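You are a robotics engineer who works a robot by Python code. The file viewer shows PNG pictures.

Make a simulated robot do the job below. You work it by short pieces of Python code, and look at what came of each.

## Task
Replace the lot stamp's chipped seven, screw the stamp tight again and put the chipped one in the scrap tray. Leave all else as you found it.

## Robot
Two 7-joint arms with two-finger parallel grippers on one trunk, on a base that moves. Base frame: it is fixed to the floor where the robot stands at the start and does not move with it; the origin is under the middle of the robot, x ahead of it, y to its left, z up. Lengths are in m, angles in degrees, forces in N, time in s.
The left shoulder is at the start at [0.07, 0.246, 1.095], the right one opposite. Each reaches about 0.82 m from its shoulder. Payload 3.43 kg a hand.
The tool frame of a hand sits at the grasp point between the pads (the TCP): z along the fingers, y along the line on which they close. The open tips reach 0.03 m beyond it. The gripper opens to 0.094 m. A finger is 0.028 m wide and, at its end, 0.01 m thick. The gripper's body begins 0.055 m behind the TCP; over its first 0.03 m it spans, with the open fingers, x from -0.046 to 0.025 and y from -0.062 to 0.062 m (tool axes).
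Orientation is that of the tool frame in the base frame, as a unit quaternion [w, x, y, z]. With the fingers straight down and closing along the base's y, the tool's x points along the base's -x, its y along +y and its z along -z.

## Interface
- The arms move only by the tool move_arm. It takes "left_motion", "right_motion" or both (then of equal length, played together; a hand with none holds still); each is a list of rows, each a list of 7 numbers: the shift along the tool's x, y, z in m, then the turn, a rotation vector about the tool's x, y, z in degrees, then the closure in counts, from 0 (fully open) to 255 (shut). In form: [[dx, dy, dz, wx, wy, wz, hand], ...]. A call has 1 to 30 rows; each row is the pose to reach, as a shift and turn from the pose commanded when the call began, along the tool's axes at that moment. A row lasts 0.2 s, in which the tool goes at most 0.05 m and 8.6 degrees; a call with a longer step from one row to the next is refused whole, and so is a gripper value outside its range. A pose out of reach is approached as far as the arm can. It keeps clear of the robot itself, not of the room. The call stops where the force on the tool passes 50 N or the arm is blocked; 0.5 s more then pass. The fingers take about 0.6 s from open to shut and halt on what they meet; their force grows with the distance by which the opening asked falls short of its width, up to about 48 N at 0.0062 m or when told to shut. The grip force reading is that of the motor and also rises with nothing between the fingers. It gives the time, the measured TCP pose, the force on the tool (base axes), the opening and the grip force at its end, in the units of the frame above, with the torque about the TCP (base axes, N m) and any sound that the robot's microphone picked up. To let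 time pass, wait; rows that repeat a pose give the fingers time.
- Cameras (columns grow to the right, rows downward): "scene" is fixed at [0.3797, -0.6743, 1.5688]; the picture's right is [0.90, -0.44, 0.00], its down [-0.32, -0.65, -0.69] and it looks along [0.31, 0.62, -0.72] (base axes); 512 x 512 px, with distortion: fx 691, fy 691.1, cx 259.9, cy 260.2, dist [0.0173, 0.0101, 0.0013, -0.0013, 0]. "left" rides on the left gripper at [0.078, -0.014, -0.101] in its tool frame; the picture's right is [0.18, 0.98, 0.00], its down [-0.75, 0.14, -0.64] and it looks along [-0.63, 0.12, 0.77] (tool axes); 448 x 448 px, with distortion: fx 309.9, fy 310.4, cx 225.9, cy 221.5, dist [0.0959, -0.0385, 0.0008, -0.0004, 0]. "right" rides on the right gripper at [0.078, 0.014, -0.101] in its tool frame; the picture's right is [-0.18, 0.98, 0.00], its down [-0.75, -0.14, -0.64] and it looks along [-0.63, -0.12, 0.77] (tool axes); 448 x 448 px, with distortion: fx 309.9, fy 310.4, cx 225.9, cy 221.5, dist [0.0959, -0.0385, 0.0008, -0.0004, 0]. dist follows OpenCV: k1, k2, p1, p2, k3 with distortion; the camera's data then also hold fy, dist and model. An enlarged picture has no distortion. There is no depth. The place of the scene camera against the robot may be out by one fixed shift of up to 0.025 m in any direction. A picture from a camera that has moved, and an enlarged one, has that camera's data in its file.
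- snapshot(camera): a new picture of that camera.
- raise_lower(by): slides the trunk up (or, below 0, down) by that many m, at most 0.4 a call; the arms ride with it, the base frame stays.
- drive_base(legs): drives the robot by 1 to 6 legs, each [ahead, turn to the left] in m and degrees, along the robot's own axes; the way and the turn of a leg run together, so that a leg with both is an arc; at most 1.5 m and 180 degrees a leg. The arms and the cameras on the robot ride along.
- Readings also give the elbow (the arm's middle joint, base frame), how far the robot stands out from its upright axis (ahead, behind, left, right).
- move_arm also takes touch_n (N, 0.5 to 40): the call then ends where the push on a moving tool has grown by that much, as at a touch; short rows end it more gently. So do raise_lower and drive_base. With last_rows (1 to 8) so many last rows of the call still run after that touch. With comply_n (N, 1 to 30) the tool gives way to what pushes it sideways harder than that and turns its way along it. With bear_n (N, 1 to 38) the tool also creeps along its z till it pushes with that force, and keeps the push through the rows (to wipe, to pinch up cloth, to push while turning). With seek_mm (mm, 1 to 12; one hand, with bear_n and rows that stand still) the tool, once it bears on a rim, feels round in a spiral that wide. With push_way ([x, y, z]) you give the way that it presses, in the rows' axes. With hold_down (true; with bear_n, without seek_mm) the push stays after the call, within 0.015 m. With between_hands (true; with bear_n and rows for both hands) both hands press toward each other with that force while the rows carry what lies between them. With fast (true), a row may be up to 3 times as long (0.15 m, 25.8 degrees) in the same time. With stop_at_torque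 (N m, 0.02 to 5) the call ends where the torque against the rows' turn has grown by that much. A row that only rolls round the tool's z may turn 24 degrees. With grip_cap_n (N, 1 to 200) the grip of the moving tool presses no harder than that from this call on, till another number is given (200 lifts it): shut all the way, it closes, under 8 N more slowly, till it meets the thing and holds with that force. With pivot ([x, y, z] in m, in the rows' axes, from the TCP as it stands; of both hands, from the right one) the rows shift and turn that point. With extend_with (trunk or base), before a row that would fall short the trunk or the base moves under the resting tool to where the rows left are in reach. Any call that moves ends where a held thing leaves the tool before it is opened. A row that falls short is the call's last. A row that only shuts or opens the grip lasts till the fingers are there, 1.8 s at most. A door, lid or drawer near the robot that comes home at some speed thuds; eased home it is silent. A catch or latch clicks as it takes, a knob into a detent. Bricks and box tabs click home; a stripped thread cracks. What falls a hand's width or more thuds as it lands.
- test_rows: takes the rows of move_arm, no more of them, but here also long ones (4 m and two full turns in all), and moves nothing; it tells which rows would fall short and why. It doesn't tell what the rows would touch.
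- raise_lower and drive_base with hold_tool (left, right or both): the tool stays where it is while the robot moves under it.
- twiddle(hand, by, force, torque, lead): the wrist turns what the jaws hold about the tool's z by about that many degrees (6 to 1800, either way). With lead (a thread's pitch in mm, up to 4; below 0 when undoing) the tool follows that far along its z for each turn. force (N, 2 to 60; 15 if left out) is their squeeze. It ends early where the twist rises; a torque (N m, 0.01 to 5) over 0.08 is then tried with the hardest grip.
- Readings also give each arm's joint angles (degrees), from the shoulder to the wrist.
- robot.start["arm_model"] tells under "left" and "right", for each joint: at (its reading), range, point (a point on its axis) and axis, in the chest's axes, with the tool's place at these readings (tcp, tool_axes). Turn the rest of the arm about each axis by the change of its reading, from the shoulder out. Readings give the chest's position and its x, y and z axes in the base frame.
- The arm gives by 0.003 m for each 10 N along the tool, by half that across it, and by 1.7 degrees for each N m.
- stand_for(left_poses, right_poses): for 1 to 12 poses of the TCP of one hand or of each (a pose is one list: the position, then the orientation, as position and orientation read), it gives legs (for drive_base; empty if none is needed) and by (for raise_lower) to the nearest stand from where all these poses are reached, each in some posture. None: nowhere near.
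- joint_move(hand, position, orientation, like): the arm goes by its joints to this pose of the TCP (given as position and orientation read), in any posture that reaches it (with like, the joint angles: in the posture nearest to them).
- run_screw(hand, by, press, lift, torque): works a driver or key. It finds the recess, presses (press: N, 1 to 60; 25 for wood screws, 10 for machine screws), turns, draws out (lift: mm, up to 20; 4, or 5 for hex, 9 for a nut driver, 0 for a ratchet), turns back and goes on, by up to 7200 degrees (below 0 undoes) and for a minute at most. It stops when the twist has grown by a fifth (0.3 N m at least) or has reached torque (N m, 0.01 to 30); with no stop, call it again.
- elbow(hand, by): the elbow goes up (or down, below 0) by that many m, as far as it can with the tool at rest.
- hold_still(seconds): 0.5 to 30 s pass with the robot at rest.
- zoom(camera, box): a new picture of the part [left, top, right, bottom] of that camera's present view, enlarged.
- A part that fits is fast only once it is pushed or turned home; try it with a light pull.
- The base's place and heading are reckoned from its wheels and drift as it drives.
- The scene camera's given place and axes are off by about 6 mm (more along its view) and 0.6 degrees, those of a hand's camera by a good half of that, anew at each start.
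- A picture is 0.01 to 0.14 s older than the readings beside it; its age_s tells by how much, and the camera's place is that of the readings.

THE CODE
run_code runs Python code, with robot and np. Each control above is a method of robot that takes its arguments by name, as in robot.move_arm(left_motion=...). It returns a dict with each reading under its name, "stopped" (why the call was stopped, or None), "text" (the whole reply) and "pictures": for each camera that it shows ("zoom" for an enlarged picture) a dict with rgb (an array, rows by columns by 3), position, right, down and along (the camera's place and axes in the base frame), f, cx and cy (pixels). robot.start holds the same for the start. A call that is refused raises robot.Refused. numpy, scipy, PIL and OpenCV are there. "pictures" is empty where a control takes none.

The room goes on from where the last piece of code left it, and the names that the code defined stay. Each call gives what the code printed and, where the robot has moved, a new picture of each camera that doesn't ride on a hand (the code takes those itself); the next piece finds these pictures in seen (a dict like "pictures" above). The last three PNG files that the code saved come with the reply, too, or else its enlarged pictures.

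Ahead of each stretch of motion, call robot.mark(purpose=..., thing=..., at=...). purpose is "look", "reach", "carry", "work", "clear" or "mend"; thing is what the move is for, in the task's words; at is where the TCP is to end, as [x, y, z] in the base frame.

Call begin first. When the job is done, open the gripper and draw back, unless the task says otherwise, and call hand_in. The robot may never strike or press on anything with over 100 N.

Request:
begin()

```text
The code runs in /workdir/runs/start0.
t: 0.0
left_position: [0.4195, -0.0625, 1.0529]
left_orientation: [0.0, -0.001, 1.0, 0.0]
left_contact_force: [-1.1, 0.1, -0.3]
left_wrist_torque: [-0.02, 0.03, -0.01]
left_finger_gap: 0.094
left_grasp_force: 0.1
left_joint angles: [126.4, 7.3, 75.7, 88.8, 95.5, 100.5, -136.2]
left_elbow: [0.3054, 0.2541, 1.2628]
right_position: [0.367, -0.4577, 1.1192]
right_orientation: [0.0, 0.0, 1.0, 0.001]
right_contact_force: [-0.2, -0.6, 0.6]
right_wrist_torque: [-0.01, 0.0, -0.01]
right_finger_gap: 0.0939
right_grasp_force: 0.0
right_joint angles: [169.6, -10.1, -45.3, 106.3, 40.8, -87.9, -22.9]
right_elbow: [0.1431, -0.2167, 1.3749]
trunk travel left (down, up): [-0.675, 0.165]
robot x, y, heading: [-0.0009, 0.0001, -0.1]
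stands out: [0.48, 0.272, 0.318, 0.521]
chest position: [0.0003, -0.0005, 1.0951]
chest axes: [[1.0, 0.0, -0.0001], [0.0, 1.0, 0.0001], [0.0001, -0.0001, 1.0]]
at 0 s; pictures: scene
```

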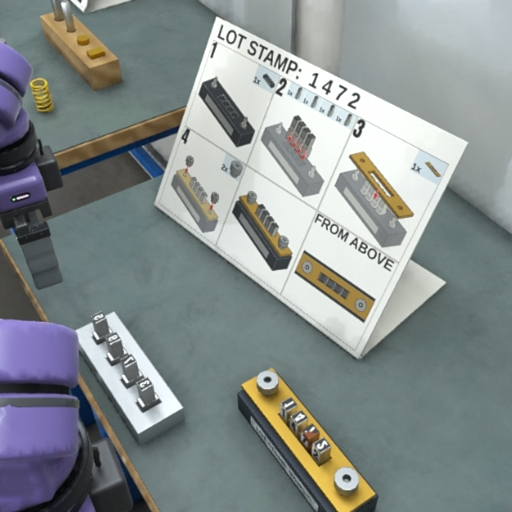

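```python
from PIL import Image
import json
print(robot.start.keys())
def save(p,name):
    Image.fromarray(p['rgb']).save(name)
z1=robot.zoom(camera='scene',box=[150,10,470,370])
z2=robot.zoom(camera='scene',box=[225,352,385,512])
z3=robot.zoom(camera='scene',box=[60,300,200,450])
print(z1['text'])
print({k:v for k,v in z1['pictures']['zoom'].items() if k!='rgb'})
print({k:v for k,v in robot.start['pictures']['scene'].items() if k!='rgb'})
print(robot.start['arm_model'])
```

```text
dict_keys(['stopped', 'text', 't', 'left_position', 'left_orientation', 'left_contact_force', 'left_wrist_torque', 'left_finger_gap', 'left_grasp_force', 'left_joint angles', 'left_elbow', 'right_position', 'right_orientation', 'right_contact_force', 'right_wrist_torque', 'right_finger_gap', 'right_grasp_force', 'right_joint angles', 'right_elbow', 'trunk travel left (down, up)', 'robot x, y, heading', 'stands out', 'chest position', 'chest axes', 'pictures', 'arm_model'])
1.42 times; it has an f, cx and cy of its own
{'position': array([ 0.3797, -0.6743,  1.5688]), 'right': array([ 0.8956, -0.4449,  0.    ]), 'down': array([-0.3205, -0.6453, -0.6935]), 'along': array([ 0.3085,  0.6211, -0.7205]), 'f': 983.7, 'cx': 184.5, 'cy': 355.7, 'age_s': 0.124}
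{'position': array([ 0.3797, -0.6743,  1.5688]), 'right': array([ 0.8956, -0.4449,  0.    ]), 'down': array([-0.3205, -0.6453, -0.6935]), 'along': array([ 0.3085,  0.6211, -0.7205]), 'f': 691.0, 'cx': 259.9, 'cy': 260.2, 'fy': 691.1, 'dist': array([ 0.0173,  0.0101,  0.0013, -0.0013,  0.    ]), 'model': 'radial', 'age_s': 0.124}
{'left': {'at': [126.43, 7.33, 75.74, 88.84, 95.46, 100.51, -136.24], 'range': [[-66.0, 170.0], [-23.0, 147.0], [-147.0, 147.0], [2.0, 144.0], [-164.0, 164.0], [-164.0, 164.0], [-172.0, 172.0]], 'point': [[0.0699, 0.1772, 0.0001], [0.0699, 0.2464, 0.0], [0.1392, 0.2575, 0.0512], [0.3082, 0.2548, 0.1669], [0.3597, 0.1566, 0.1724], [0.4193, -0.0614, 0.1467], [0.4193, -0.0614, 0.0917]], 'axis': [[0.0, -1.0, 0.0001], [-0.5939, 0.0001, 0.8045], [-0.798, -0.1276, -0.589], [0.5504, 0.2442, -0.7984], [-0.2617, 0.9585, 0.1127], [0.5979, 0.6262, 0.5004], [-0.0008, 0.0004, 1.0]], 'slides': [False, False, False, False, False, False, False], 'tcp': [0.4194, -0.0615, -0.0433], 'tool_axes': [[-1.0, -0.0009, -0.0008], [-0.0009, 1.0, -0.0004], [0.0008, -0.0004, -1.0]]}, 'right': {'at': [169.6, -10.06, -45.32, 106.32, 40.79, -87.91, -22.91], 'range': [[-66.0, 170.0], [-23.0, 147.0], [-147.0, 147.0], [2.0, 144.0], [-164.0, 164.0], [-164.0, 164.0], [-172.0, 172.0]], 'point': [[0.0699, -0.1769, 0.0001], [0.0699, -0.2461, 0.0001], [0.0853, -0.231, 0.0842], [0.1425, -0.2163, 0.2804], [0.2215, -0.2944, 0.2783], [0.366, -0.4583, 0.2154], [0.366, -0.4584, 0.1604]], 'axis': [[0.0, -1.0, 0.0001], [0.9836, 0.0, -0.1804], [0.1776, 0.1747, 0.9685], [0.6772, 0.6923, -0.2491], [0.6353, -0.721, -0.2767], [-0.3362, -0.798, -0.5002], [0.0009, -0.0004, -1.0]], 'slides': [False, False, False, False, False, False, False], 'tcp': [0.3661, -0.4584, 0.0254], 'tool_axes': [[-1.0, -0.0005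, -0.0009], [-0.0005, 1.0, -0.0004], [0.0009, -0.0004, -1.0]]}}
at 0 s; pictures: 002_zoom.png, 003_zoom.png, 004_zoom.png
```

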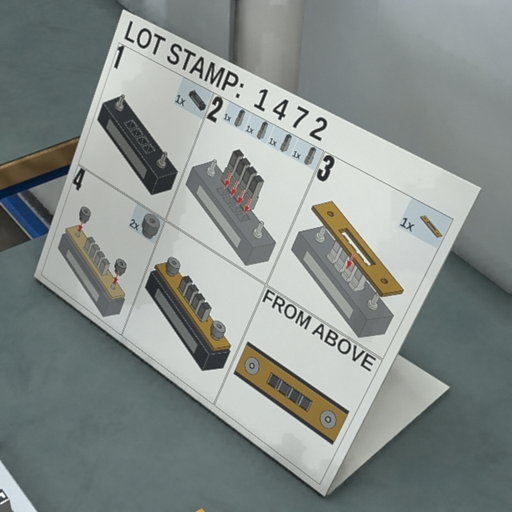

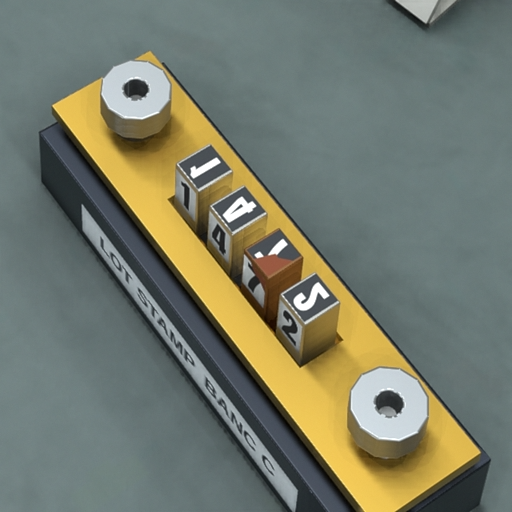

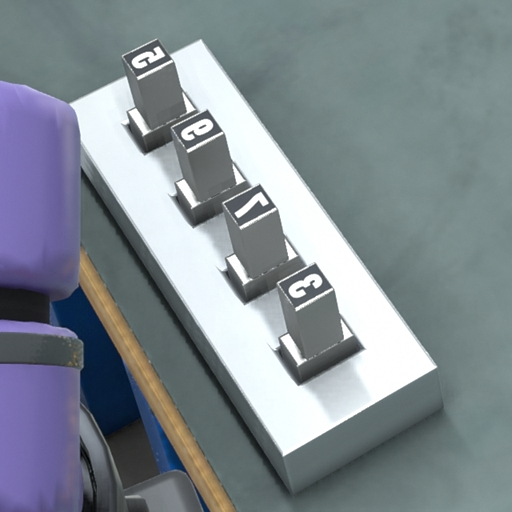

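```python
l=robot.snapshot(camera='left'); r=robot.snapshot(camera='right')
print(l['text']);print(r['text'])
save(l['pictures']['left'],'l0.png');save(r['pictures']['right'],'r0.png')
for c,p in (('left',l),('right',r)):
    print({k:v for k,v in p['pictures'][c].items() if k!='rgb'})
```

```text
taken
taken
{'position': array([ 0.3417, -0.0768,  1.1534]), 'right': array([-1.849e-01,  9.827e-01,  6.000e-04]), 'down': array([0.7532, 0.1413, 0.6425]), 'along': array([ 0.6313,  0.1192, -0.7663]), 'f': 309.9, 'cx': 225.9, 'cy': 221.5, 'fy': 310.4, 'dist': array([ 0.0959, -0.0385,  0.0008, -0.0004,  0.    ]), 'model': 'radial', 'age_s': 0.101}
{'position': array([ 0.2877, -0.4441,  1.222 ]), 'right': array([ 0.1853,  0.9827, -0.0015]), 'down': array([ 0.7526, -0.141 ,  0.6431]), 'along': array([ 0.6318, -0.1204, -0.7658]), 'f': 309.9, 'cx': 225.9, 'cy': 221.5, 'fy': 310.4, 'dist': array([ 0.0959, -0.0385,  0.0008, -0.0004,  0.    ]), 'model': 'radial', 'age_s': 0.102}
at 0 s; pictures: l0.png, r0.png
```

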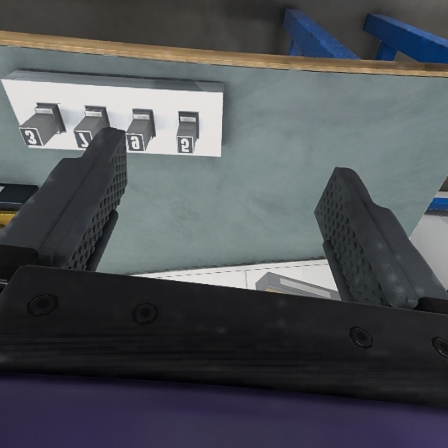

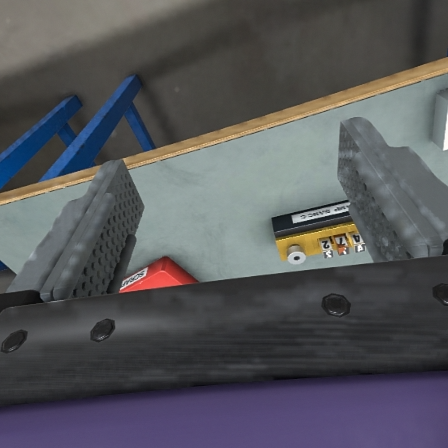

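```python
import cv2
from scipy.spatial.transform import Rotation as Rot
P={}
P['s0']=robot.start['pictures']['scene'];P['l0']=l['pictures']['left'];P['r0']=r['pictures']['right']
P['s_card']=z1['pictures']['zoom'];P['s_stamp']=z2['pictures']['zoom'];P['s_rack']=z3['pictures']['zoom']
def ray(p,u,v):
    if 'dist' in p:
        K=np.array([[p['f'],0,p['cx']],[0,p.get('fy',p['f']),p['cy']],[0,0,1]])
        x,y=cv2.undistortPoints(np.array([[[u,v]]],float),K,np.array(p['dist']))[0,0]
    else:
        x,y=(u-p['cx'])/p['f'],(v-p['cy'])/p['f']
    d=np.array(p['along'])+x*np.array(p['right'])+y*np.array(p['down'])
    return np.array(p['position']),d/np.linalg.norm(d)
def proj(p,X):
    X=np.atleast_2d(X)-p['position']
    c=np.stack([X@p['right'],X@p['down'],X@p['along']],1)
    K=np.array([[p['f'],0,p['cx']],[0,p.get('fy',p['f']),p['cy']],[0,0,1]])
    return cv2.projectPoints(c,np.zeros(3),np.zeros(3),K,np.array(p.get('dist',np.zeros(5)),float))[0][:,0]
def onz(p,u,v,z):
    o,d=ray(p,u,v);return o+d*(z-o[2])/d[2]
def tri(*obs):
    A=np.zeros((3,3));b=np.zeros(3);rs=[]
    for p,u,v in obs:
        o,d=ray(p,u,v);M=np.eye(3)-np.outer(d,d);A+=M;b+=M@o;rs.append((o,M))
    X=np.linalg.solve(A,b)
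    return X,[round(float(np.linalg.norm(M@(X-o))),4) for o,M in rs]
np.set_printoptions(precision=4,suppress=True)
P['r_st0']=robot.zoom(camera='right',box=[262,180,372,290])['pictures']['zoom']
P['l_rk0']=robot.zoom(camera='left',box=[0,20,230,250])['pictures']['zoom']
P['r_tr0']=robot.zoom(camera='right',box=[100,210,210,320])['pictures']['zoom']
```

```text
at 0 s; pictures: 007_zoom.png, 008_zoom.png, 009_zoom.png
```

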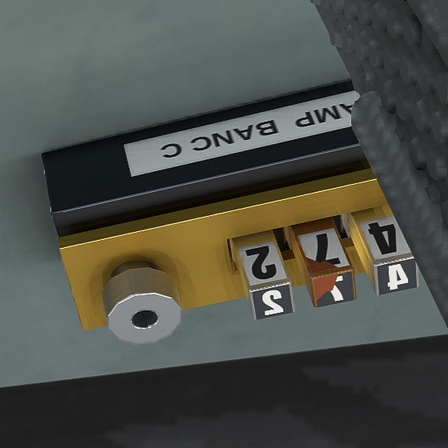

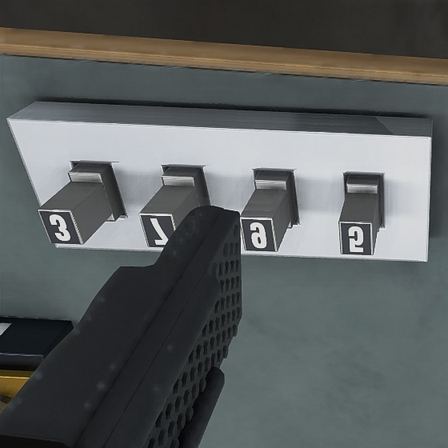

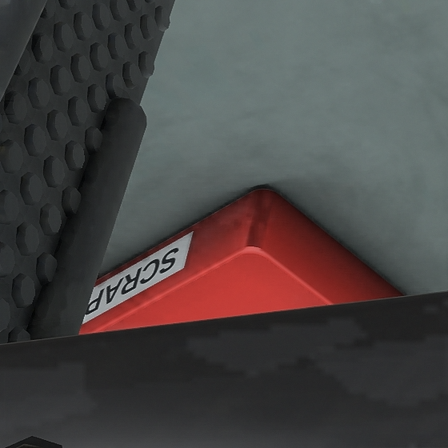

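```python
print('nutR',tri((P['s_stamp'],388,402),(P['r_st0'],144,318)))
print('2',tri((P['s_stamp'],309,297),(P['r_st0'],273,301)))
print('7',tri((P['s_stamp'],274,254),(P['r_st0'],334,288)))
print('4',tri((P['s_stamp'],238,210),(P['r_st0'],396,276)))
print('r3',tri((P['s_rack'],307,285),(P['l_rk0'],60,227)))
print('r7',tri((P['s_rack'],250,206),(P['l_rk0'],159,230)))
print('r6',tri((P['s_rack'],197,130),(P['l_rk0'],258,235)))
print('r5',tri((P['s_rack'],147,57),(P['l_rk0'],356,238)))
print('rack corner top', tri((P['s_rack'],284,456),(P['l_rk0'],8,119)))
print('rack corner top', tri((P['s_rack'],201,40),(P['l_rk0'],428,261)))
print('rack corner bot', tri((P['s_rack'],293,493),(P['l_rk0'],35,101)))
print('plate corner', tri((P['s_stamp'],481,455),(P['r_st0'],82,331)))
```

```text
nutR (array([ 0.6019, -0.417 ,  0.9301]), [0.01, 0.01])
2 (array([ 0.595 , -0.3775,  0.9364]), [0.01, 0.01])
7 (array([ 0.592 , -0.3593,  0.9371]), [0.0102, 0.0102])
4 (array([ 0.5882, -0.3414,  0.9394]), [0.0098, 0.0098])
r3 (array([ 0.4714, -0.2136,  0.9083]), [0.012, 0.012])
r7 (array([ 0.4651, -0.1737,  0.9078]), [0.0124, 0.0124])
r6 (array([ 0.4593, -0.1334,  0.9078]), [0.0128, 0.0128])
r5 (array([ 0.4532, -0.0932,  0.908 ]), [0.0128, 0.0128])
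rack corner top (array([ 0.4466, -0.248 ,  0.8677]), [0.0117, 0.0117])
rack corner top (array([ 0.4781, -0.0593,  0.8693]), [0.0135, 0.0135])
rack corner bot (array([ 0.4463, -0.2482,  0.843 ]), [0.0113, 0.0113])
plate corner (array([ 0.6263, -0.4368,  0.9098]), [0.0107, 0.0107])
at 0 s; pictures: none, as the robot has not moved
```

```python
P['s_fing']=robot.zoom(camera='scene',box=[0,190,110,300])['pictures']['zoom']
for y in (-0.0625-0.047,-0.0625-0.057):
  for x in (0.4195-0.014,0.4195+0.014):
    print(x,y,proj(P['s_fing'],[x,y,1.0229]))
P['r_edge']=robot.zoom(camera='right',box=[368,80,448,160])['pictures']['zoom']
P['l_edge']=robot.zoom(camera='left',box=[0,170,80,250])['pictures']['zoom']
```

```text
0.40549999999999997 -0.1095 [[230.6315 351.839 ]]
0.4335 -0.1095 [[347.8892 313.5631]]
0.40549999999999997 -0.1195 [[241.7051 379.9102]]
0.4335 -0.1195 [[359.8013 340.9979]]
at 0 s; pictures: 010_zoom.png, 011_zoom.png, 012_zoom.png
```

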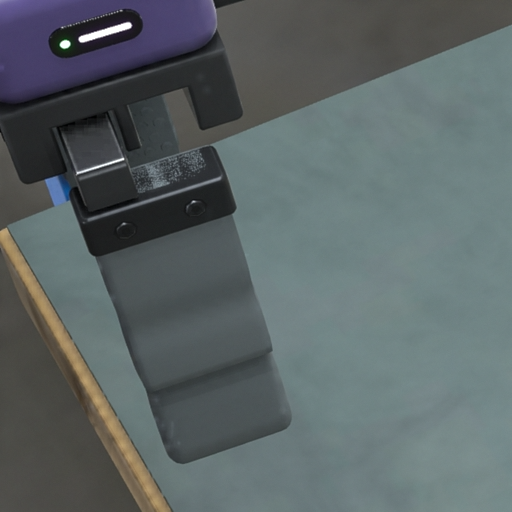

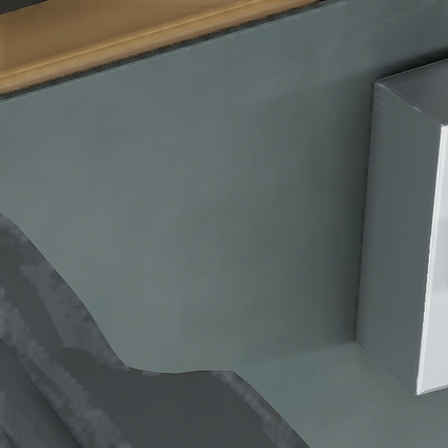

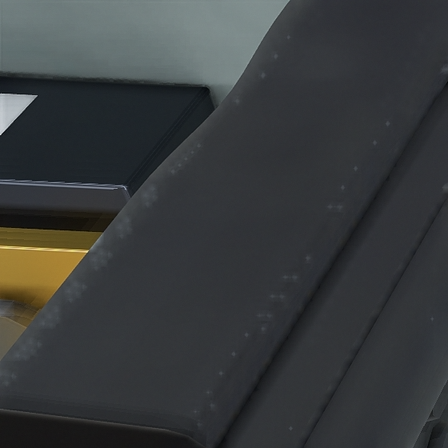

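```python
from scipy.optimize import least_squares
print(tri((P['r_edge'],441,126),(P['l_rk0'],8,119)),tri((P['r_edge'],376,82),(P['l_rk0'],35,101)))
obs={'nutR':[('s_stamp',388,402),('r_st0',144,318)],'2':[('s_stamp',309,297),('r_st0',273,301)],'7':[('s_stamp',274,254),('r_st0',334,288)],
'4':[('s_stamp',238,210),('r_st0',396,276)],'r3':[('s_rack',307,285),('l_rk0',60,227)],'r7':[('s_rack',250,206),('l_rk0',159,230)],
'r6':[('s_rack',197,130),('l_rk0',258,235)],'r5':[('s_rack',147,57),('l_rk0',356,238)],
'rc1':[('s_rack',284,456),('l_rk0',8,119),('r_edge',441,126)],'rc1b':[('s_rack',293,493),('l_rk0',35,101),('r_edge',376,82)],
'rc2':[('s_rack',437,367),('r_edge',417,394)],'rc2b':[('s_rack',444,405),('r_edge',356,339)],'rc3':[('s_rack',201,40),('l_rk0',428,261)],
'pc':[('s_stamp',481,455),('r_st0',82,331)],'bodyL':[('s_stamp',39,131),('l_edge',124,187)],'bodyLb':[('s_stamp',42,180),('l_edge',208,88)]}
def shifted(p,s,rv=np.zeros(3)):
    q=dict(p);R=Rot.from_rotvec(rv).as_matrix();q['position']=p['position']+s
    for k in('right','down','along'):q[k]=R@p[k]
    return q
def cam(n,x):
    return shifted(P[n],x[:3],x[3:6]) if n[0]=='s' else P[n]
def res(x):
    out=[]
    for k,o in obs.items():
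        X,_=tri(*[(cam(n,x),u,v) for n,u,v in o])
        for n,u,v in o:
            oo,d=ray(cam(n,x),u,v);out+=list(np.cross(d,X-oo)/0.001)
    for X,(u,v) in (([0.4055,-0.1195,1.0229],(172,466)),([0.4335,-0.1195,1.0229],(294,426))):
        oo,d=ray(cam('s_fing',x),u,v);out+=list(np.cross(d,X-oo)/0.002)
    out+=list(x[3:]/0.008)+list(x[:3]/0.02)
    return np.array(out)
sol=least_squares(res,np.zeros(6));sx=sol.x;print(sx,sol.cost)
for k,o in obs.items(): print(k,tri(*[(cam(n,sx),u,v) for n,u,v in o]))
```

```text
(array([ 0.4514, -0.2377,  0.8819]), [0.0014, 0.0014]) (array([ 0.451 , -0.2382,  0.8579]), [0.0012, 0.0012])
[ 0.0143  0.0155 -0.0037  0.0105  0.0004 -0.0106] 11.175624955635858
nutR (array([ 0.6149, -0.4067,  0.9257]), [0.0007, 0.0007])
2 (array([ 0.6108, -0.3654,  0.9288]), [0.0002, 0.0002])
7 (array([ 0.6091, -0.346 ,  0.9278]), [0.0002, 0.0002])
4 (array([ 0.6065, -0.3267,  0.9284]), [0.0002, 0.0002])
r3 (array([ 0.4779, -0.2057,  0.9193]), [0.0, 0.0])
r7 (array([ 0.472 , -0.1669,  0.9189]), [0.0001, 0.0001])
r6 (array([ 0.4668, -0.1276,  0.9187]), [0.0003, 0.0003])
r5 (array([ 0.4612, -0.0881,  0.9185]), [0.0001, 0.0001])
rc1 (array([ 0.4521, -0.2379,  0.8812]), [0.0008, 0.0011, 0.0018])
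rc1b (array([ 0.4517, -0.2382,  0.8575]), [0.0011, 0.0008, 0.0018])
rc2 (array([ 0.5107, -0.2274,  0.8783]), [0.0006, 0.0006])
rc2b (array([ 0.5115, -0.2263,  0.8512]), [0.0, 0.0])
rc3 (array([ 0.4865, -0.0542,  0.879 ]), [0.0003, 0.0003])
pc (array([ 0.638 , -0.4272,  0.9069]), [0.0002, 0.0002])
bodyL (array([ 0.572 , -0.2456,  0.8904]), [0.0007, 0.0007])
bodyLb (array([ 0.5724, -0.2452,  0.8572]), [0.0006, 0.0006])
at 0 s; pictures: none, as the robot has not moved
```

```python
def S(n): return shifted(P[n],sx[:3],sx[3:6])
P['c1']=robot.zoom(camera='scene',box=[190,55,280,150])['pictures']['zoom']
P['c2']=robot.zoom(camera='scene',box=[250,90,350,200])['pictures']['zoom']
P['c3']=robot.zoom(camera='scene',box=[325,140,435,250])['pictures']['zoom']
```

```text
at 0 s; pictures: 013_zoom.png, 014_zoom.png, 015_zoom.png
```

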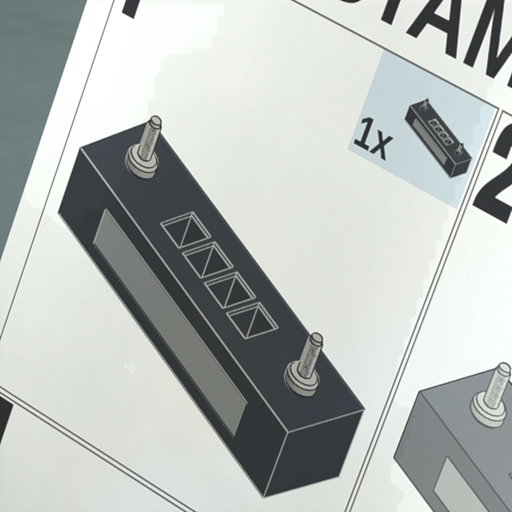

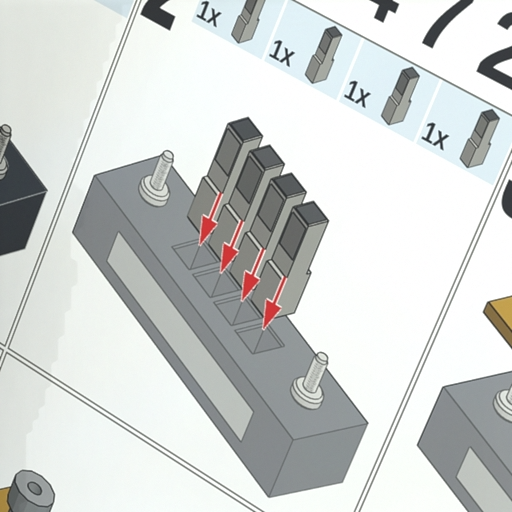

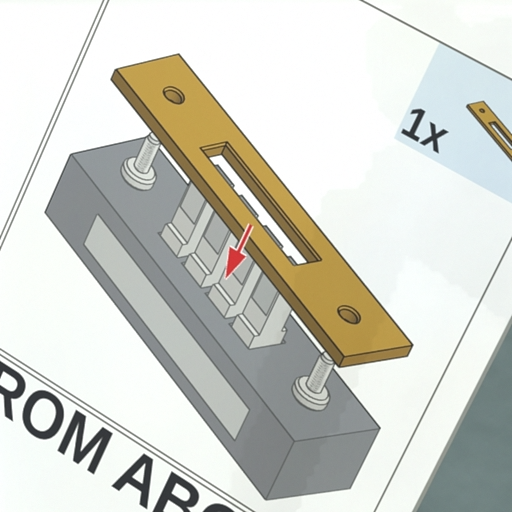

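```python
P['c4']=robot.zoom(camera='scene',box=[160,145,250,235])['pictures']['zoom']
P['c5']=robot.zoom(camera='scene',box=[220,180,310,270])['pictures']['zoom']
P['c6']=robot.zoom(camera='scene',box=[290,240,380,330])['pictures']['zoom']
```

```text
at 0 s; pictures: 016_zoom.png, 017_zoom.png, 018_zoom.png
```

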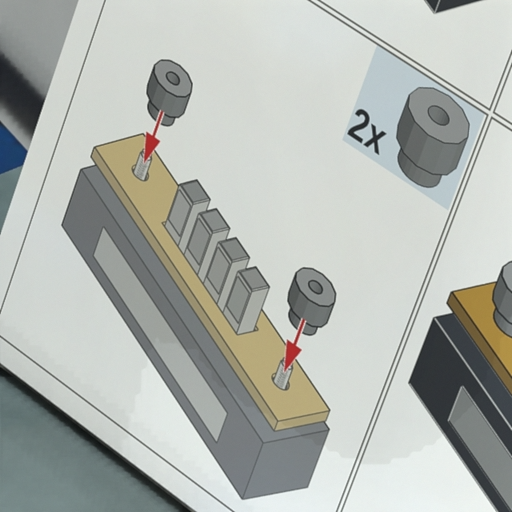

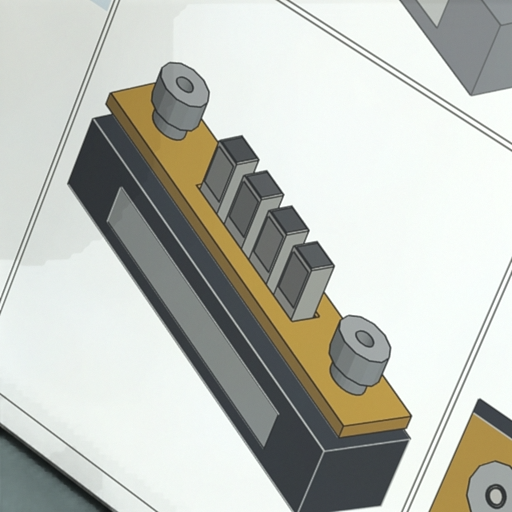

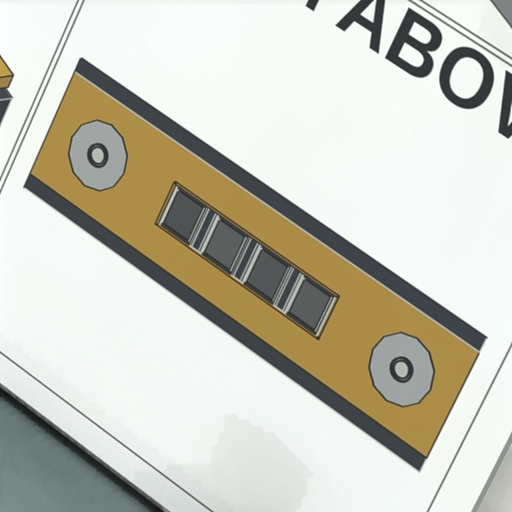

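```python
P['s_a']=robot.zoom(camera='scene',box=[230,360,315,445])['pictures']['zoom']
P['s_b']=robot.zoom(camera='scene',box=[265,390,350,475])['pictures']['zoom']
P['s_c']=robot.zoom(camera='scene',box=[300,427,385,512])['pictures']['zoom']
```

```text
at 0 s; pictures: 019_zoom.png, 020_zoom.png, 021_zoom.png
```

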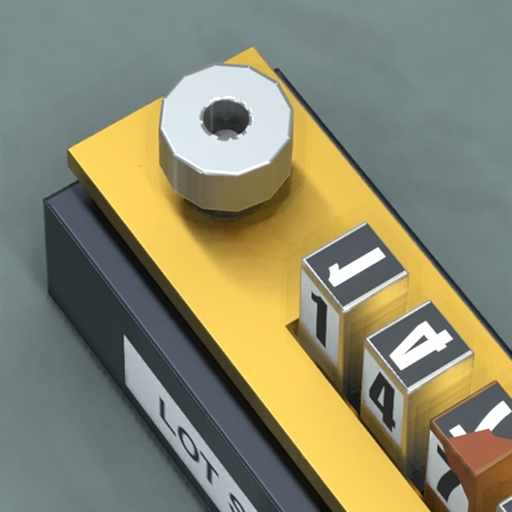

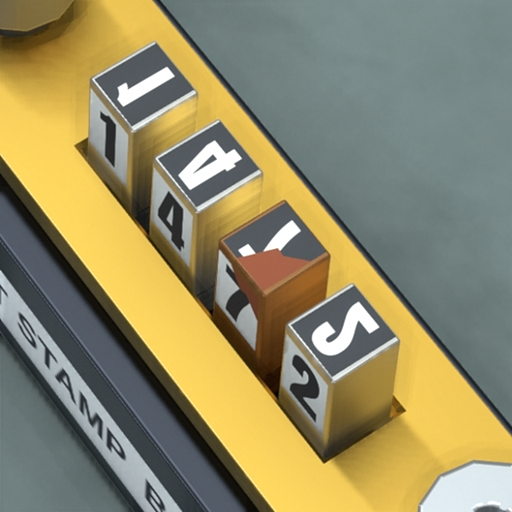

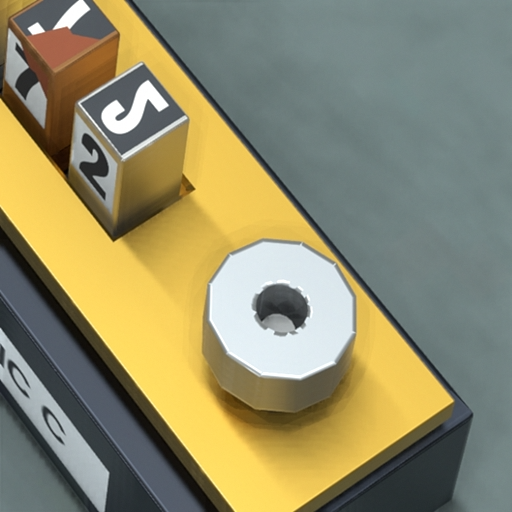

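```python
zt=0.855
print('card',onz(S('s0'),156,206,zt),onz(S('s0'),360,358,zt),onz(S('s0'),445,284,zt))
print('edge',onz(S('s0'),3,240,zt),onz(S('s0'),158,510,zt))
print('edge r',onz(P['r0'],0,205,zt),onz(P['r0'],200,149,zt),onz(P['r0'],440,72,zt))
print('tray',onz(P['r_tr0'],262,186,zt),onz(P['r_tr0'],405,293,zt),onz(P['r_tr0'],100,277,zt))
for nm,c in {'1':[(90,80),(154,42),(197,93),(133,131)],'4':[(153,160),(218,121),(262,173),(197,214)],'7':[(220,241),(286,200),(330,255),(264,295)],'2':[(286,324),(354,284),(399,338),(331,380)]}.items():
    X=np.array([onz(S('s_b'),u,v,0.928) for u,v in c]);print(nm,X.mean(0),np.linalg.norm(X-np.roll(X,1,0),axis=1))
a=onz(S('s_a'),226,119,0.927);b=onz(S('s_c'),281,309,0.927);print(a,b,np.linalg.norm(a-b),np.degrees(np.arctan2(-(a-b)[0],(a-b)[1])))
print('nut d',np.linalg.norm(onz(S('s_c'),204,320,0.927)-onz(S('s_c'),357,300,0.927)))
pc=[onz(S('s_a'),68,151,0.905),onz(S('s_a'),252,46,0.905),onz(S('s_c'),454,402,0.905)];print(pc,np.linalg.norm(pc[0]-pc[1]),np.linalg.norm(pc[1]-pc[2]))
print(robot.test_rows(right_motion=[[-(0.615-0.367),0.05,1.1192-0.945,0,0,0,0]])['text'])
```

```text
card [0.6169 0.1428 0.855 ] [ 0.7408 -0.2488  0.855 ] [ 0.9146 -0.196   0.855 ]
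edge [0.3884 0.175  0.855 ] [ 0.4428 -0.3177  0.855 ]
edge r [ 0.5006 -0.8133  0.855 ] [ 0.4648 -0.512   0.855 ] [ 0.4282 -0.2389  0.855 ]
tray [ 0.6452 -0.6172  0.855 ] [ 0.7232 -0.5755  0.855 ] [ 0.6876 -0.7057  0.855 ]
1 [ 0.6044 -0.3074  0.928 ] [0.0128 0.0141 0.0129 0.0139]
4 [ 0.6065 -0.3269  0.928 ] [0.013  0.0141 0.0128 0.0142]
7 [ 0.609  -0.3462  0.928 ] [0.0126 0.0143 0.0129 0.014 ]
2 [ 0.6112 -0.3653  0.928 ] [0.0126 0.0142 0.0124 0.0143]
[ 0.5989 -0.2685  0.927 ] [ 0.6147 -0.4072  0.927 ] 0.1396109643998507 6.505489489985161
nut d 0.025581706664332713
[array([ 0.5762, -0.2478,  0.905 ]), array([ 0.6182, -0.2424,  0.905 ]), array([ 0.6392, -0.4258,  0.905 ])] 0.042397532970149684 0.18460418608340495
every row is in reach
at 0 s; pictures: scene
```

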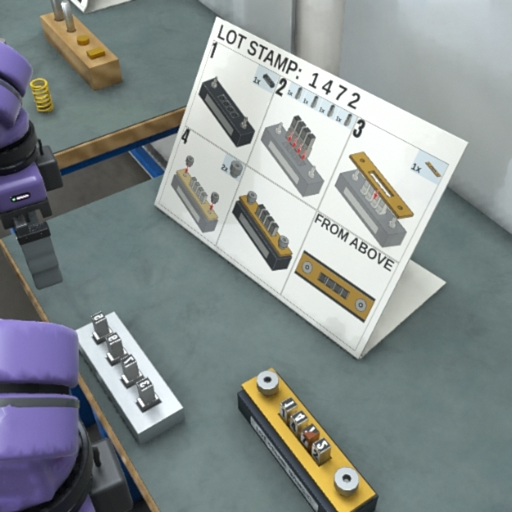

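```python
def Rdown(yaw):  # fingers down, yaw about base z (0: closing along base y, camera toward the robot)
    return Rot.from_euler('z',yaw,degrees=True)*Rot.from_quat([0,1,0,0])
def q_of(R):
    x,y,z,w=R.as_quat();return [w,x,y,z]
def R_of(q): return Rot.from_quat([q[1],q[2],q[3],q[0]])
def pose(p,R): return [float(v) for v in list(p)+q_of(R)]
print('legs right',onz(P['r0'],72,98,0),onz(P['r0'],133,77,0))
print('legs left',onz(P['l0'],292,10,0),onz(P['l0'],370,15,0))
rp=[pose([0.72,-0.65,0.93],Rdown(-60)),pose([0.615,-0.407,0.945],Rdown(0)),pose([0.599,-0.268,0.945],Rdown(0)),pose([0.609,-0.346,0.945],Rdown(-83.5)),pose([0.609,-0.346,1.02],Rdown(-83.5))]
print(robot.stand_for(right_poses=rp)['text'])
lp=[pose([0.599,-0.268,0.945],Rdown(0)),pose([0.472,-0.167,0.935],Rdown(98)),pose([0.609,-0.346,0.945],Rdown(-83.5))]
print(robot.stand_for(right_poses=rp,left_poses=lp)['text'])
```

```text
legs right [ 0.5913 -1.0943  0.    ] [ 0.5596 -0.8412  0.    ]
legs left [0.4362 0.1451 0.    ] [0.4082 0.3816 0.    ]
legs: [[0.0, -33.7], [0.2704, 0.0], [0.0, 48.7]]
by: 0.0
legs: [[0.0, -45.0], [0.3182, 0.0], [0.0, 60.0]]
by: 0.0
at 0 s; pictures: scene
```

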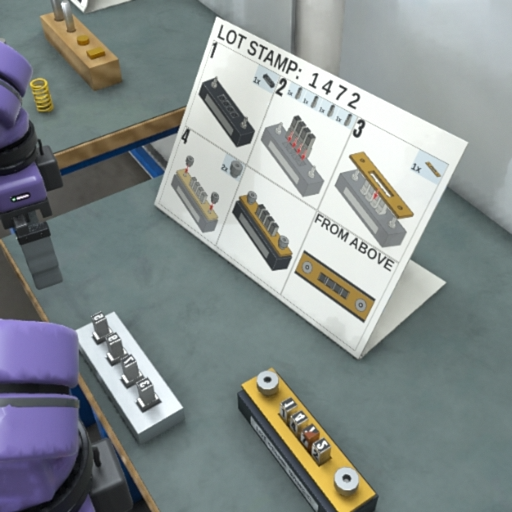

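```python
robot.mark(purpose='reach',thing='lot stamp',at=[0.56,-0.30,1.053])
st=robot.drive_base(legs=[[0,-60]])
print(st['text'])
def snap(c,name=None):
    p=robot.snapshot(camera=c)['pictures'][c]
    if name: P[name]=p; save(p,name+'.png')
    return p
snap('left','l1');snap('right','r1')
```

```text
t: 3.2
left_position: [0.1553, -0.3948, 1.0519]
left_orientation: [-0.001, 0.5, 0.866, -0.001]
left_contact_force: [-1.0, 0.8, 0.2]
left_wrist_torque: [0.0, 0.03, -0.03]
left_finger_gap: 0.094
left_grasp_force: 0.0
left_joint angles: [126.4, 7.3, 75.7, 88.8, 95.4, 100.5, -136.2]
left_elbow: [0.3759, -0.1418, 1.2626]
right_position: [-0.2147, -0.5456, 1.1199]
right_orientation: [0.0, 0.501, 0.866, 0.0]
right_contact_force: [0.1, -0.2, 0.9]
right_wrist_torque: [0.0, -0.04, 0.02]
right_finger_gap: 0.0939
right_grasp_force: 0.0
right_joint angles: [169.6, -10.1, -45.2, 106.4, 40.8, -87.8, -22.9]
right_elbow: [-0.1178, -0.2294, 1.3764]
trunk travel left (down, up): [-0.675, 0.165]
robot x, y, heading: [0.0026, 0.0019, -60.4]
stands out: [0.48, 0.272, 0.318, 0.52]
chest position: [0.0005, -0.0006, 1.0951]
chest axes: [[0.4976, -0.8674, -0.0003], [0.8674, 0.4976, -0.0002], [0.0003, -0.0001, 1.0]]
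at 3 s; pictures: scene, l1.png, r1.png
```

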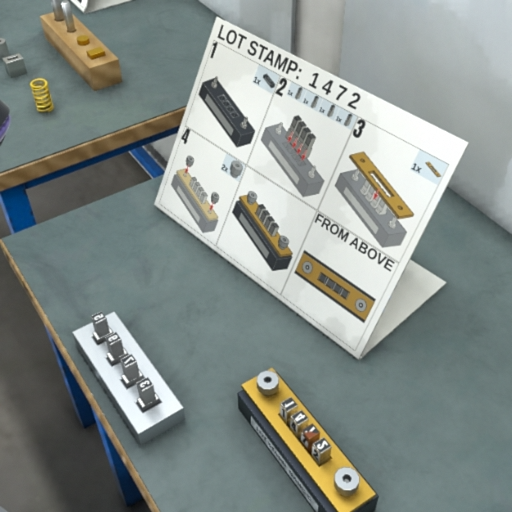

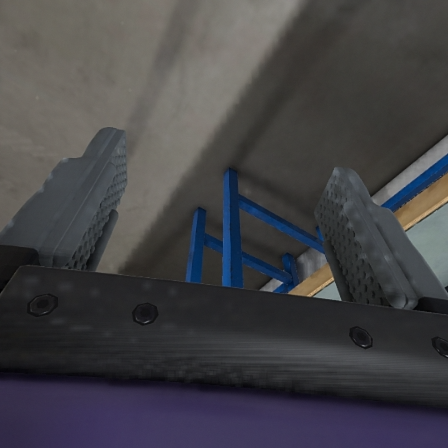

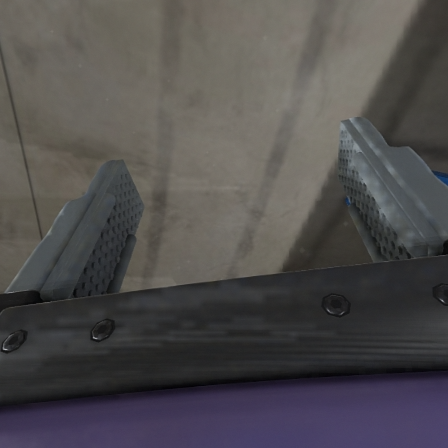

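```python
P['s1']=seen['scene']
st=robot.drive_base(legs=[[0.275,0],[0,61]])
print(st['text'])
snap('left','l2');snap('right','r2')
```

```text
t: 7.9
left_position: [0.5529, -0.304, 1.0508]
left_orientation: [0.0, 0.008, 1.0, 0.0]
left_contact_force: [0.0, 0.8, -0.1]
left_wrist_torque: [0.02, 0.0, -0.02]
left_finger_gap: 0.094
left_grasp_force: 0.1
left_joint angles: [126.4, 7.3, 75.7, 88.8, 95.4, 100.5, -136.2]
left_elbow: [0.4476, 0.0146, 1.2628]
right_position: [0.4928, -0.6997, 1.1197]
right_orientation: [0.0, 0.007, 1.0, 0.001]
right_contact_force: [0.2, 0.5, 0.9]
right_wrist_torque: [-0.02, 0.02, 0.04]
right_finger_gap: 0.0939
right_grasp_force: 0.0
right_joint angles: [169.7, -10.1, -45.2, 106.5, 40.7, -87.7, -22.9]
right_elbow: [0.2733, -0.4517, 1.3748]
trunk travel left (down, up): [-0.675, 0.165]
robot x, y, heading: [0.1322, -0.2335, -1.0]
stands out: [0.479, 0.272, 0.317, 0.52]
chest position: [0.1354, -0.2361, 1.0943]
chest axes: [[0.9999, -0.0163, 0.0001], [0.0163, 0.9999, 0.0005], [-0.0001, -0.0005, 1.0]]
at 8 s; pictures: scene, l2.png, r2.png
```

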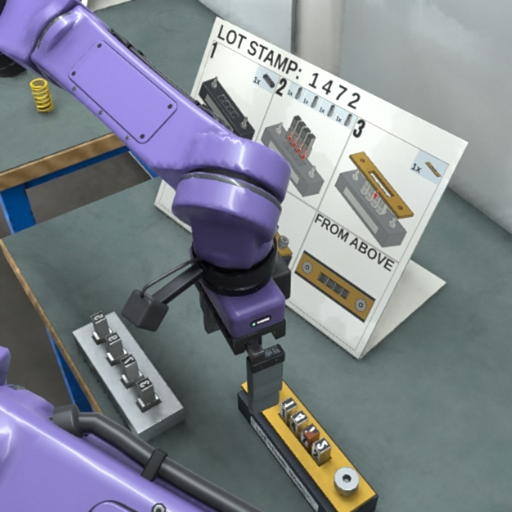

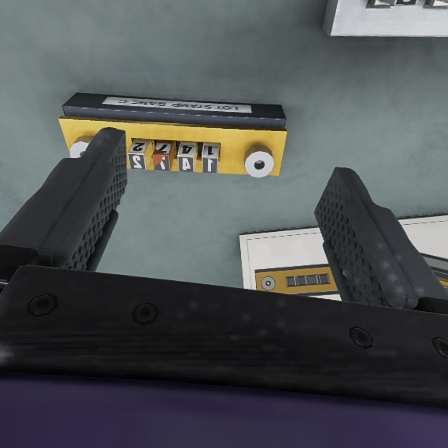

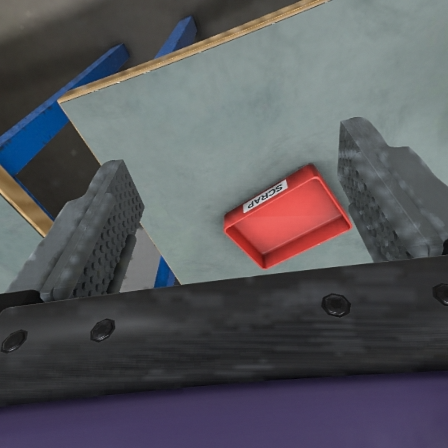

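```python
POSE={}
def zoom(c,box,name):
    r=robot.zoom(camera=c,box=[int(b) for b in box]); p=r['pictures']['zoom']; P[name]=p
    if c!='scene': POSE[name]=(c,np.array(st[c+'_position']),R_of(st[c+'_orientation']))
    return p
zoom('left',[220,100,300,180],'l2a');zoom('left',[125,100,225,200],'l2b');zoom('left',[50,85,130,165],'l2c')
print('tray',[onz(P['r2'],u,v,0.885) for u,v in ((224,229),(317,175),(352,228),(265,268))],[onz(P['r2'],u,v,0.855) for u,v in ((224,214),(311,163))])
```

```text
tray [array([ 0.7033, -0.7461,  0.885 ]), array([ 0.6389, -0.6146,  0.885 ]), array([ 0.7375, -0.5681,  0.885 ]), array([ 0.798 , -0.6985,  0.885 ])] [array([ 0.6997, -0.7455,  0.855 ]), array([ 0.6388, -0.6158,  0.855 ])]
at 8 s; pictures: 035_zoom.png, 036_zoom.png, 037_zoom.png
```

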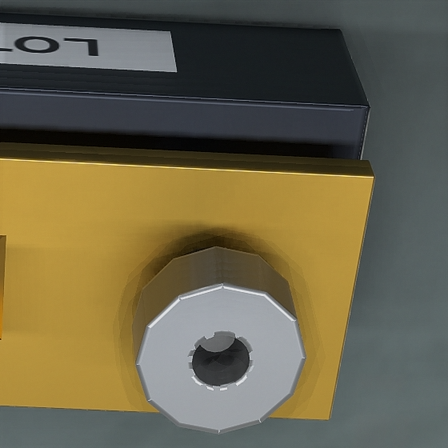

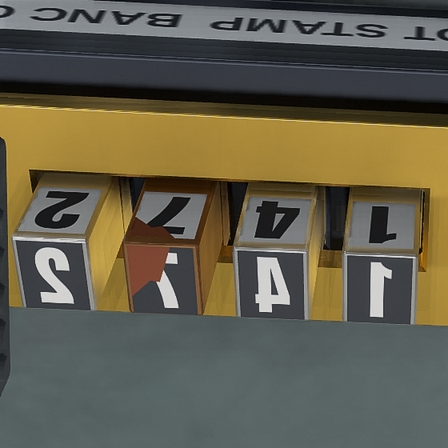

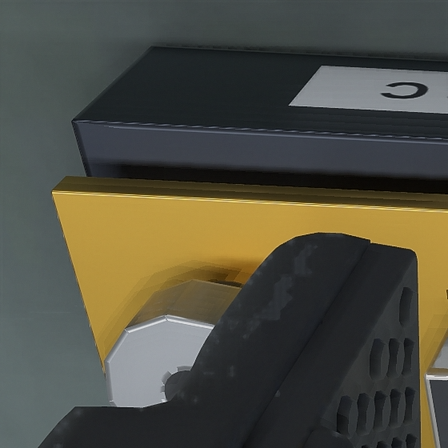

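```python
from PIL import ImageDraw
def tool2base(c,X,s=None):
    s=s or st
    return np.array(s[c+'_position'])+R_of(s[c+'_orientation']).apply(X)
def overlay(p,pts,name=None,col=(255,0,0),scale=1):
    im=Image.fromarray(p['rgb']).resize((p['rgb'].shape[1]*scale,p['rgb'].shape[0]*scale),Image.LANCZOS);d=ImageDraw.Draw(im)
    for u,v in proj(p,np.array(pts)):
        u=(u+.5)*scale-.5;v=(v+.5)*scale-.5
        d.line([u-4,v,u+4,v],fill=col);d.line([u,v-4,u,v+4],fill=col)
    if name: im.save(name)
    return im
def side(ims,name):
    W=sum(i.width for i in ims);H=max(i.height for i in ims);o=Image.new('RGB',(W,H));x=0
    for i in ims:o.paste(i,(x,0));x+=i.width
    o.save(name)
def bright(p,g=0.6):
    q=dict(p);q['rgb']=(255*(p['rgb']/255.)**g).astype(np.uint8);return q
fp=[[x,y,z] for x in(-0.014,0.014) for y in (-0.047,0.047) for z in (0.03,0.02)]
zoom('left',[60,115,170,225],'lfa');zoom('left',[290,150,400,260],'lfb')
zoom('right',[60,145,170,255],'rfa');zoom('right',[310,105,420,215],'rfb')
side([overlay(bright(P[n]),tool2base('left',fp),scale=2) for n in('lfa','lfb')],'lf.png')
side([overlay(bright(P[n]),tool2base('right',fp),scale=2) for n in('rfa','rfb')],'rf.png')
```

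```text
at 8 s; pictures: lf.png, rf.png
```

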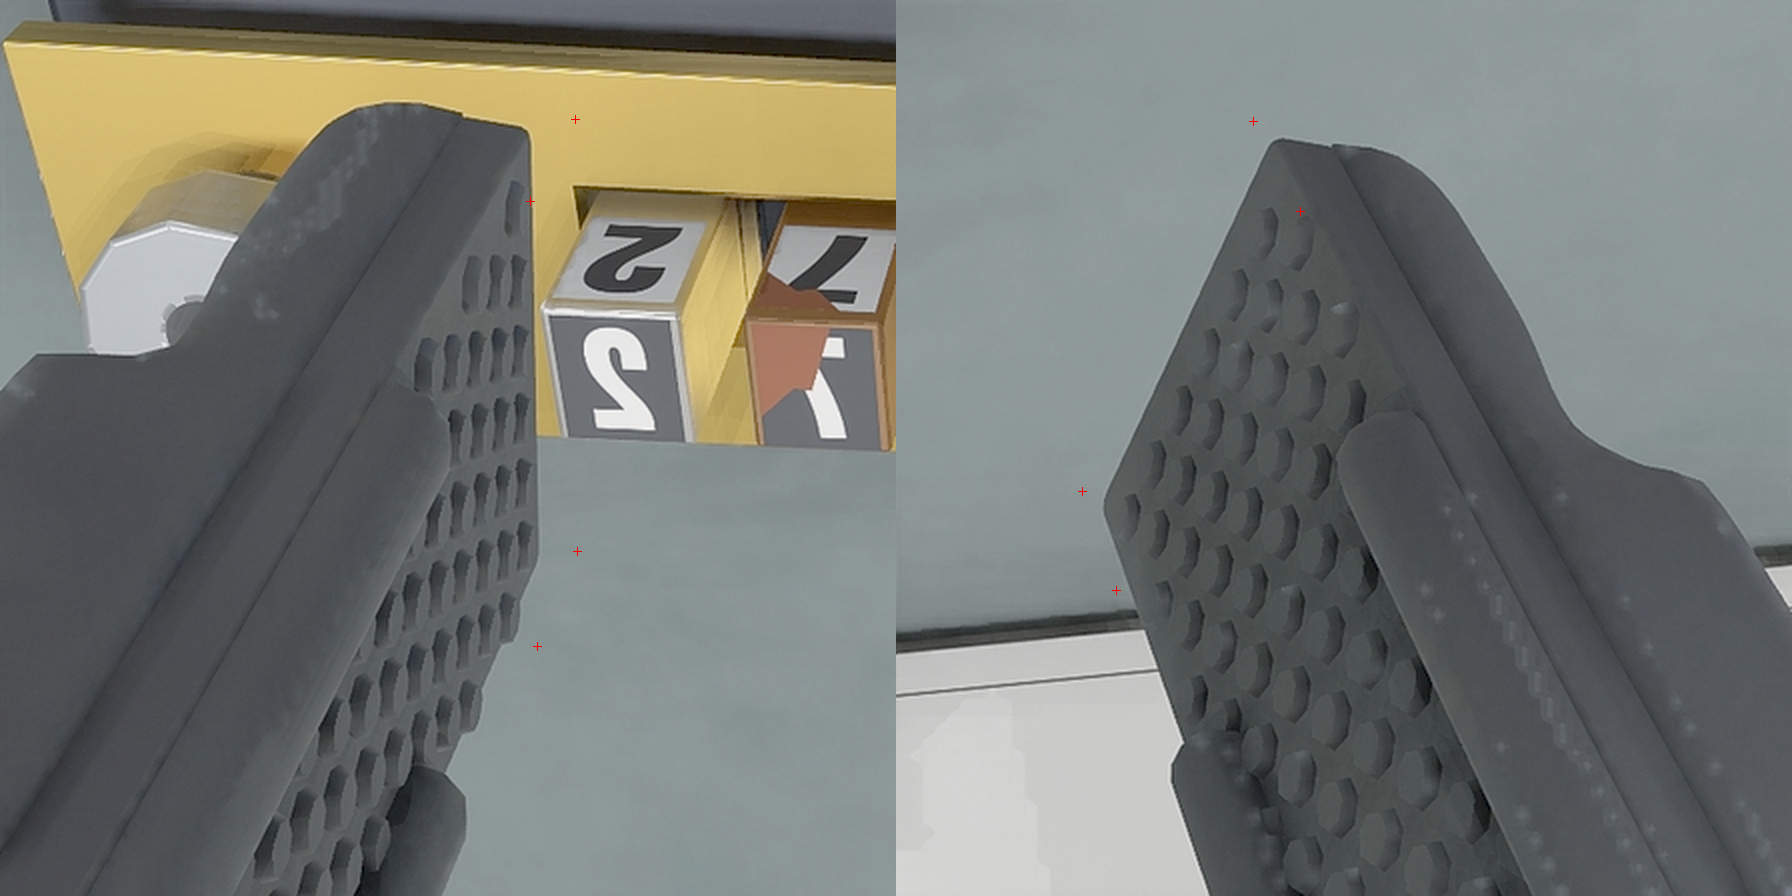

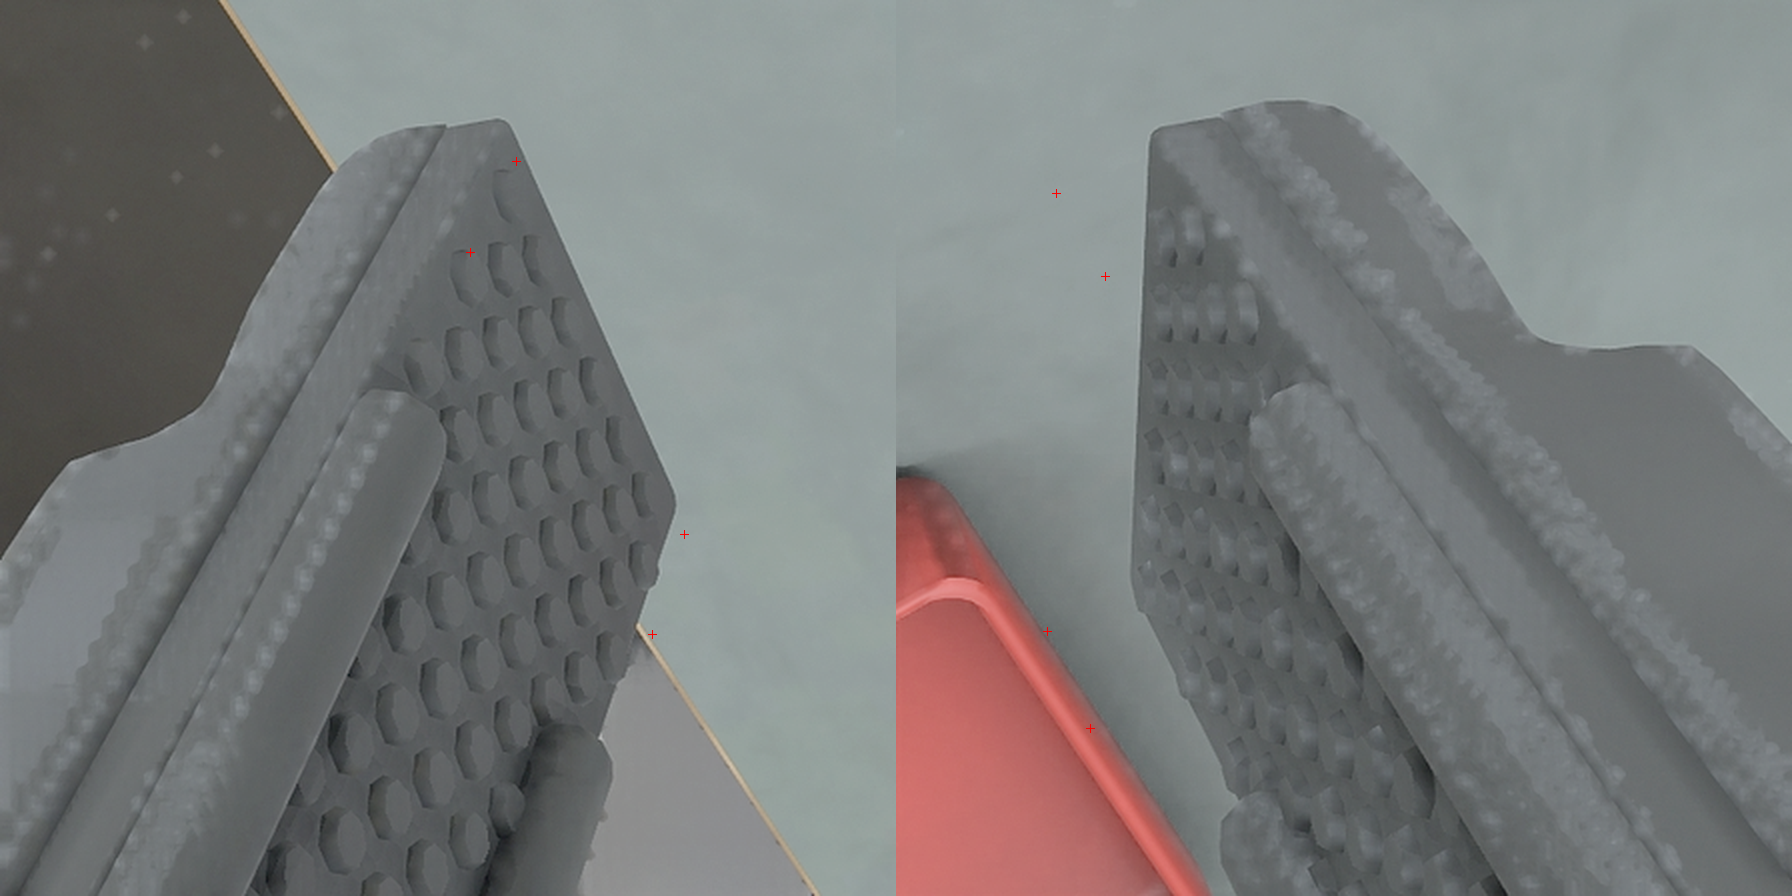

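```python
def camR(p):
    M=np.stack([p['right'],p['down'],p['along']],1);U,_,Vt=np.linalg.svd(M);return U@Vt
MOUNT={}
for c,n in (('left','l2'),('right','r2')):
    R=R_of(st[c+'_orientation']);print(c,R.inv().apply(P[n]['position']-st[c+'_position']));print(R.inv().as_matrix()@camR(P[n]))
    R=R_of(robot.start[c+'_orientation']);n0=n[0]+'0';print(c,R.inv().apply(P[n0]['position']-robot.start[c+'_position']));print(R.inv().as_matrix()@camR(P[n0]))
print(st['left_orientation'],st['left_position'])
```

```text
left [ 0.0781 -0.0172 -0.1018]
[[ 0.1856 -0.7544 -0.6296]
 [ 0.9826  0.1412  0.1205]
 [-0.002  -0.641   0.7675]]
left [ 0.0778 -0.0141 -0.1005]
[[ 0.1829 -0.7535 -0.6315]
 [ 0.9831  0.1398  0.118 ]
 [-0.0006 -0.6425  0.7663]]
right [ 0.0782  0.0141 -0.1004]
[[-0.1859 -0.7529 -0.6313]
 [ 0.9826 -0.1415 -0.1206]
 [ 0.0015 -0.6427  0.7661]]
right [ 0.0793  0.0138 -0.1028]
[[-0.1854 -0.7527 -0.6318]
 [ 0.9827 -0.1397 -0.1219]
 [ 0.0035 -0.6434  0.7655]]
[0.0, 0.008, 1.0, 0.0] [0.5529, -0.304, 1.0508]
at 8 s; pictures: none, as the robot has not moved
```

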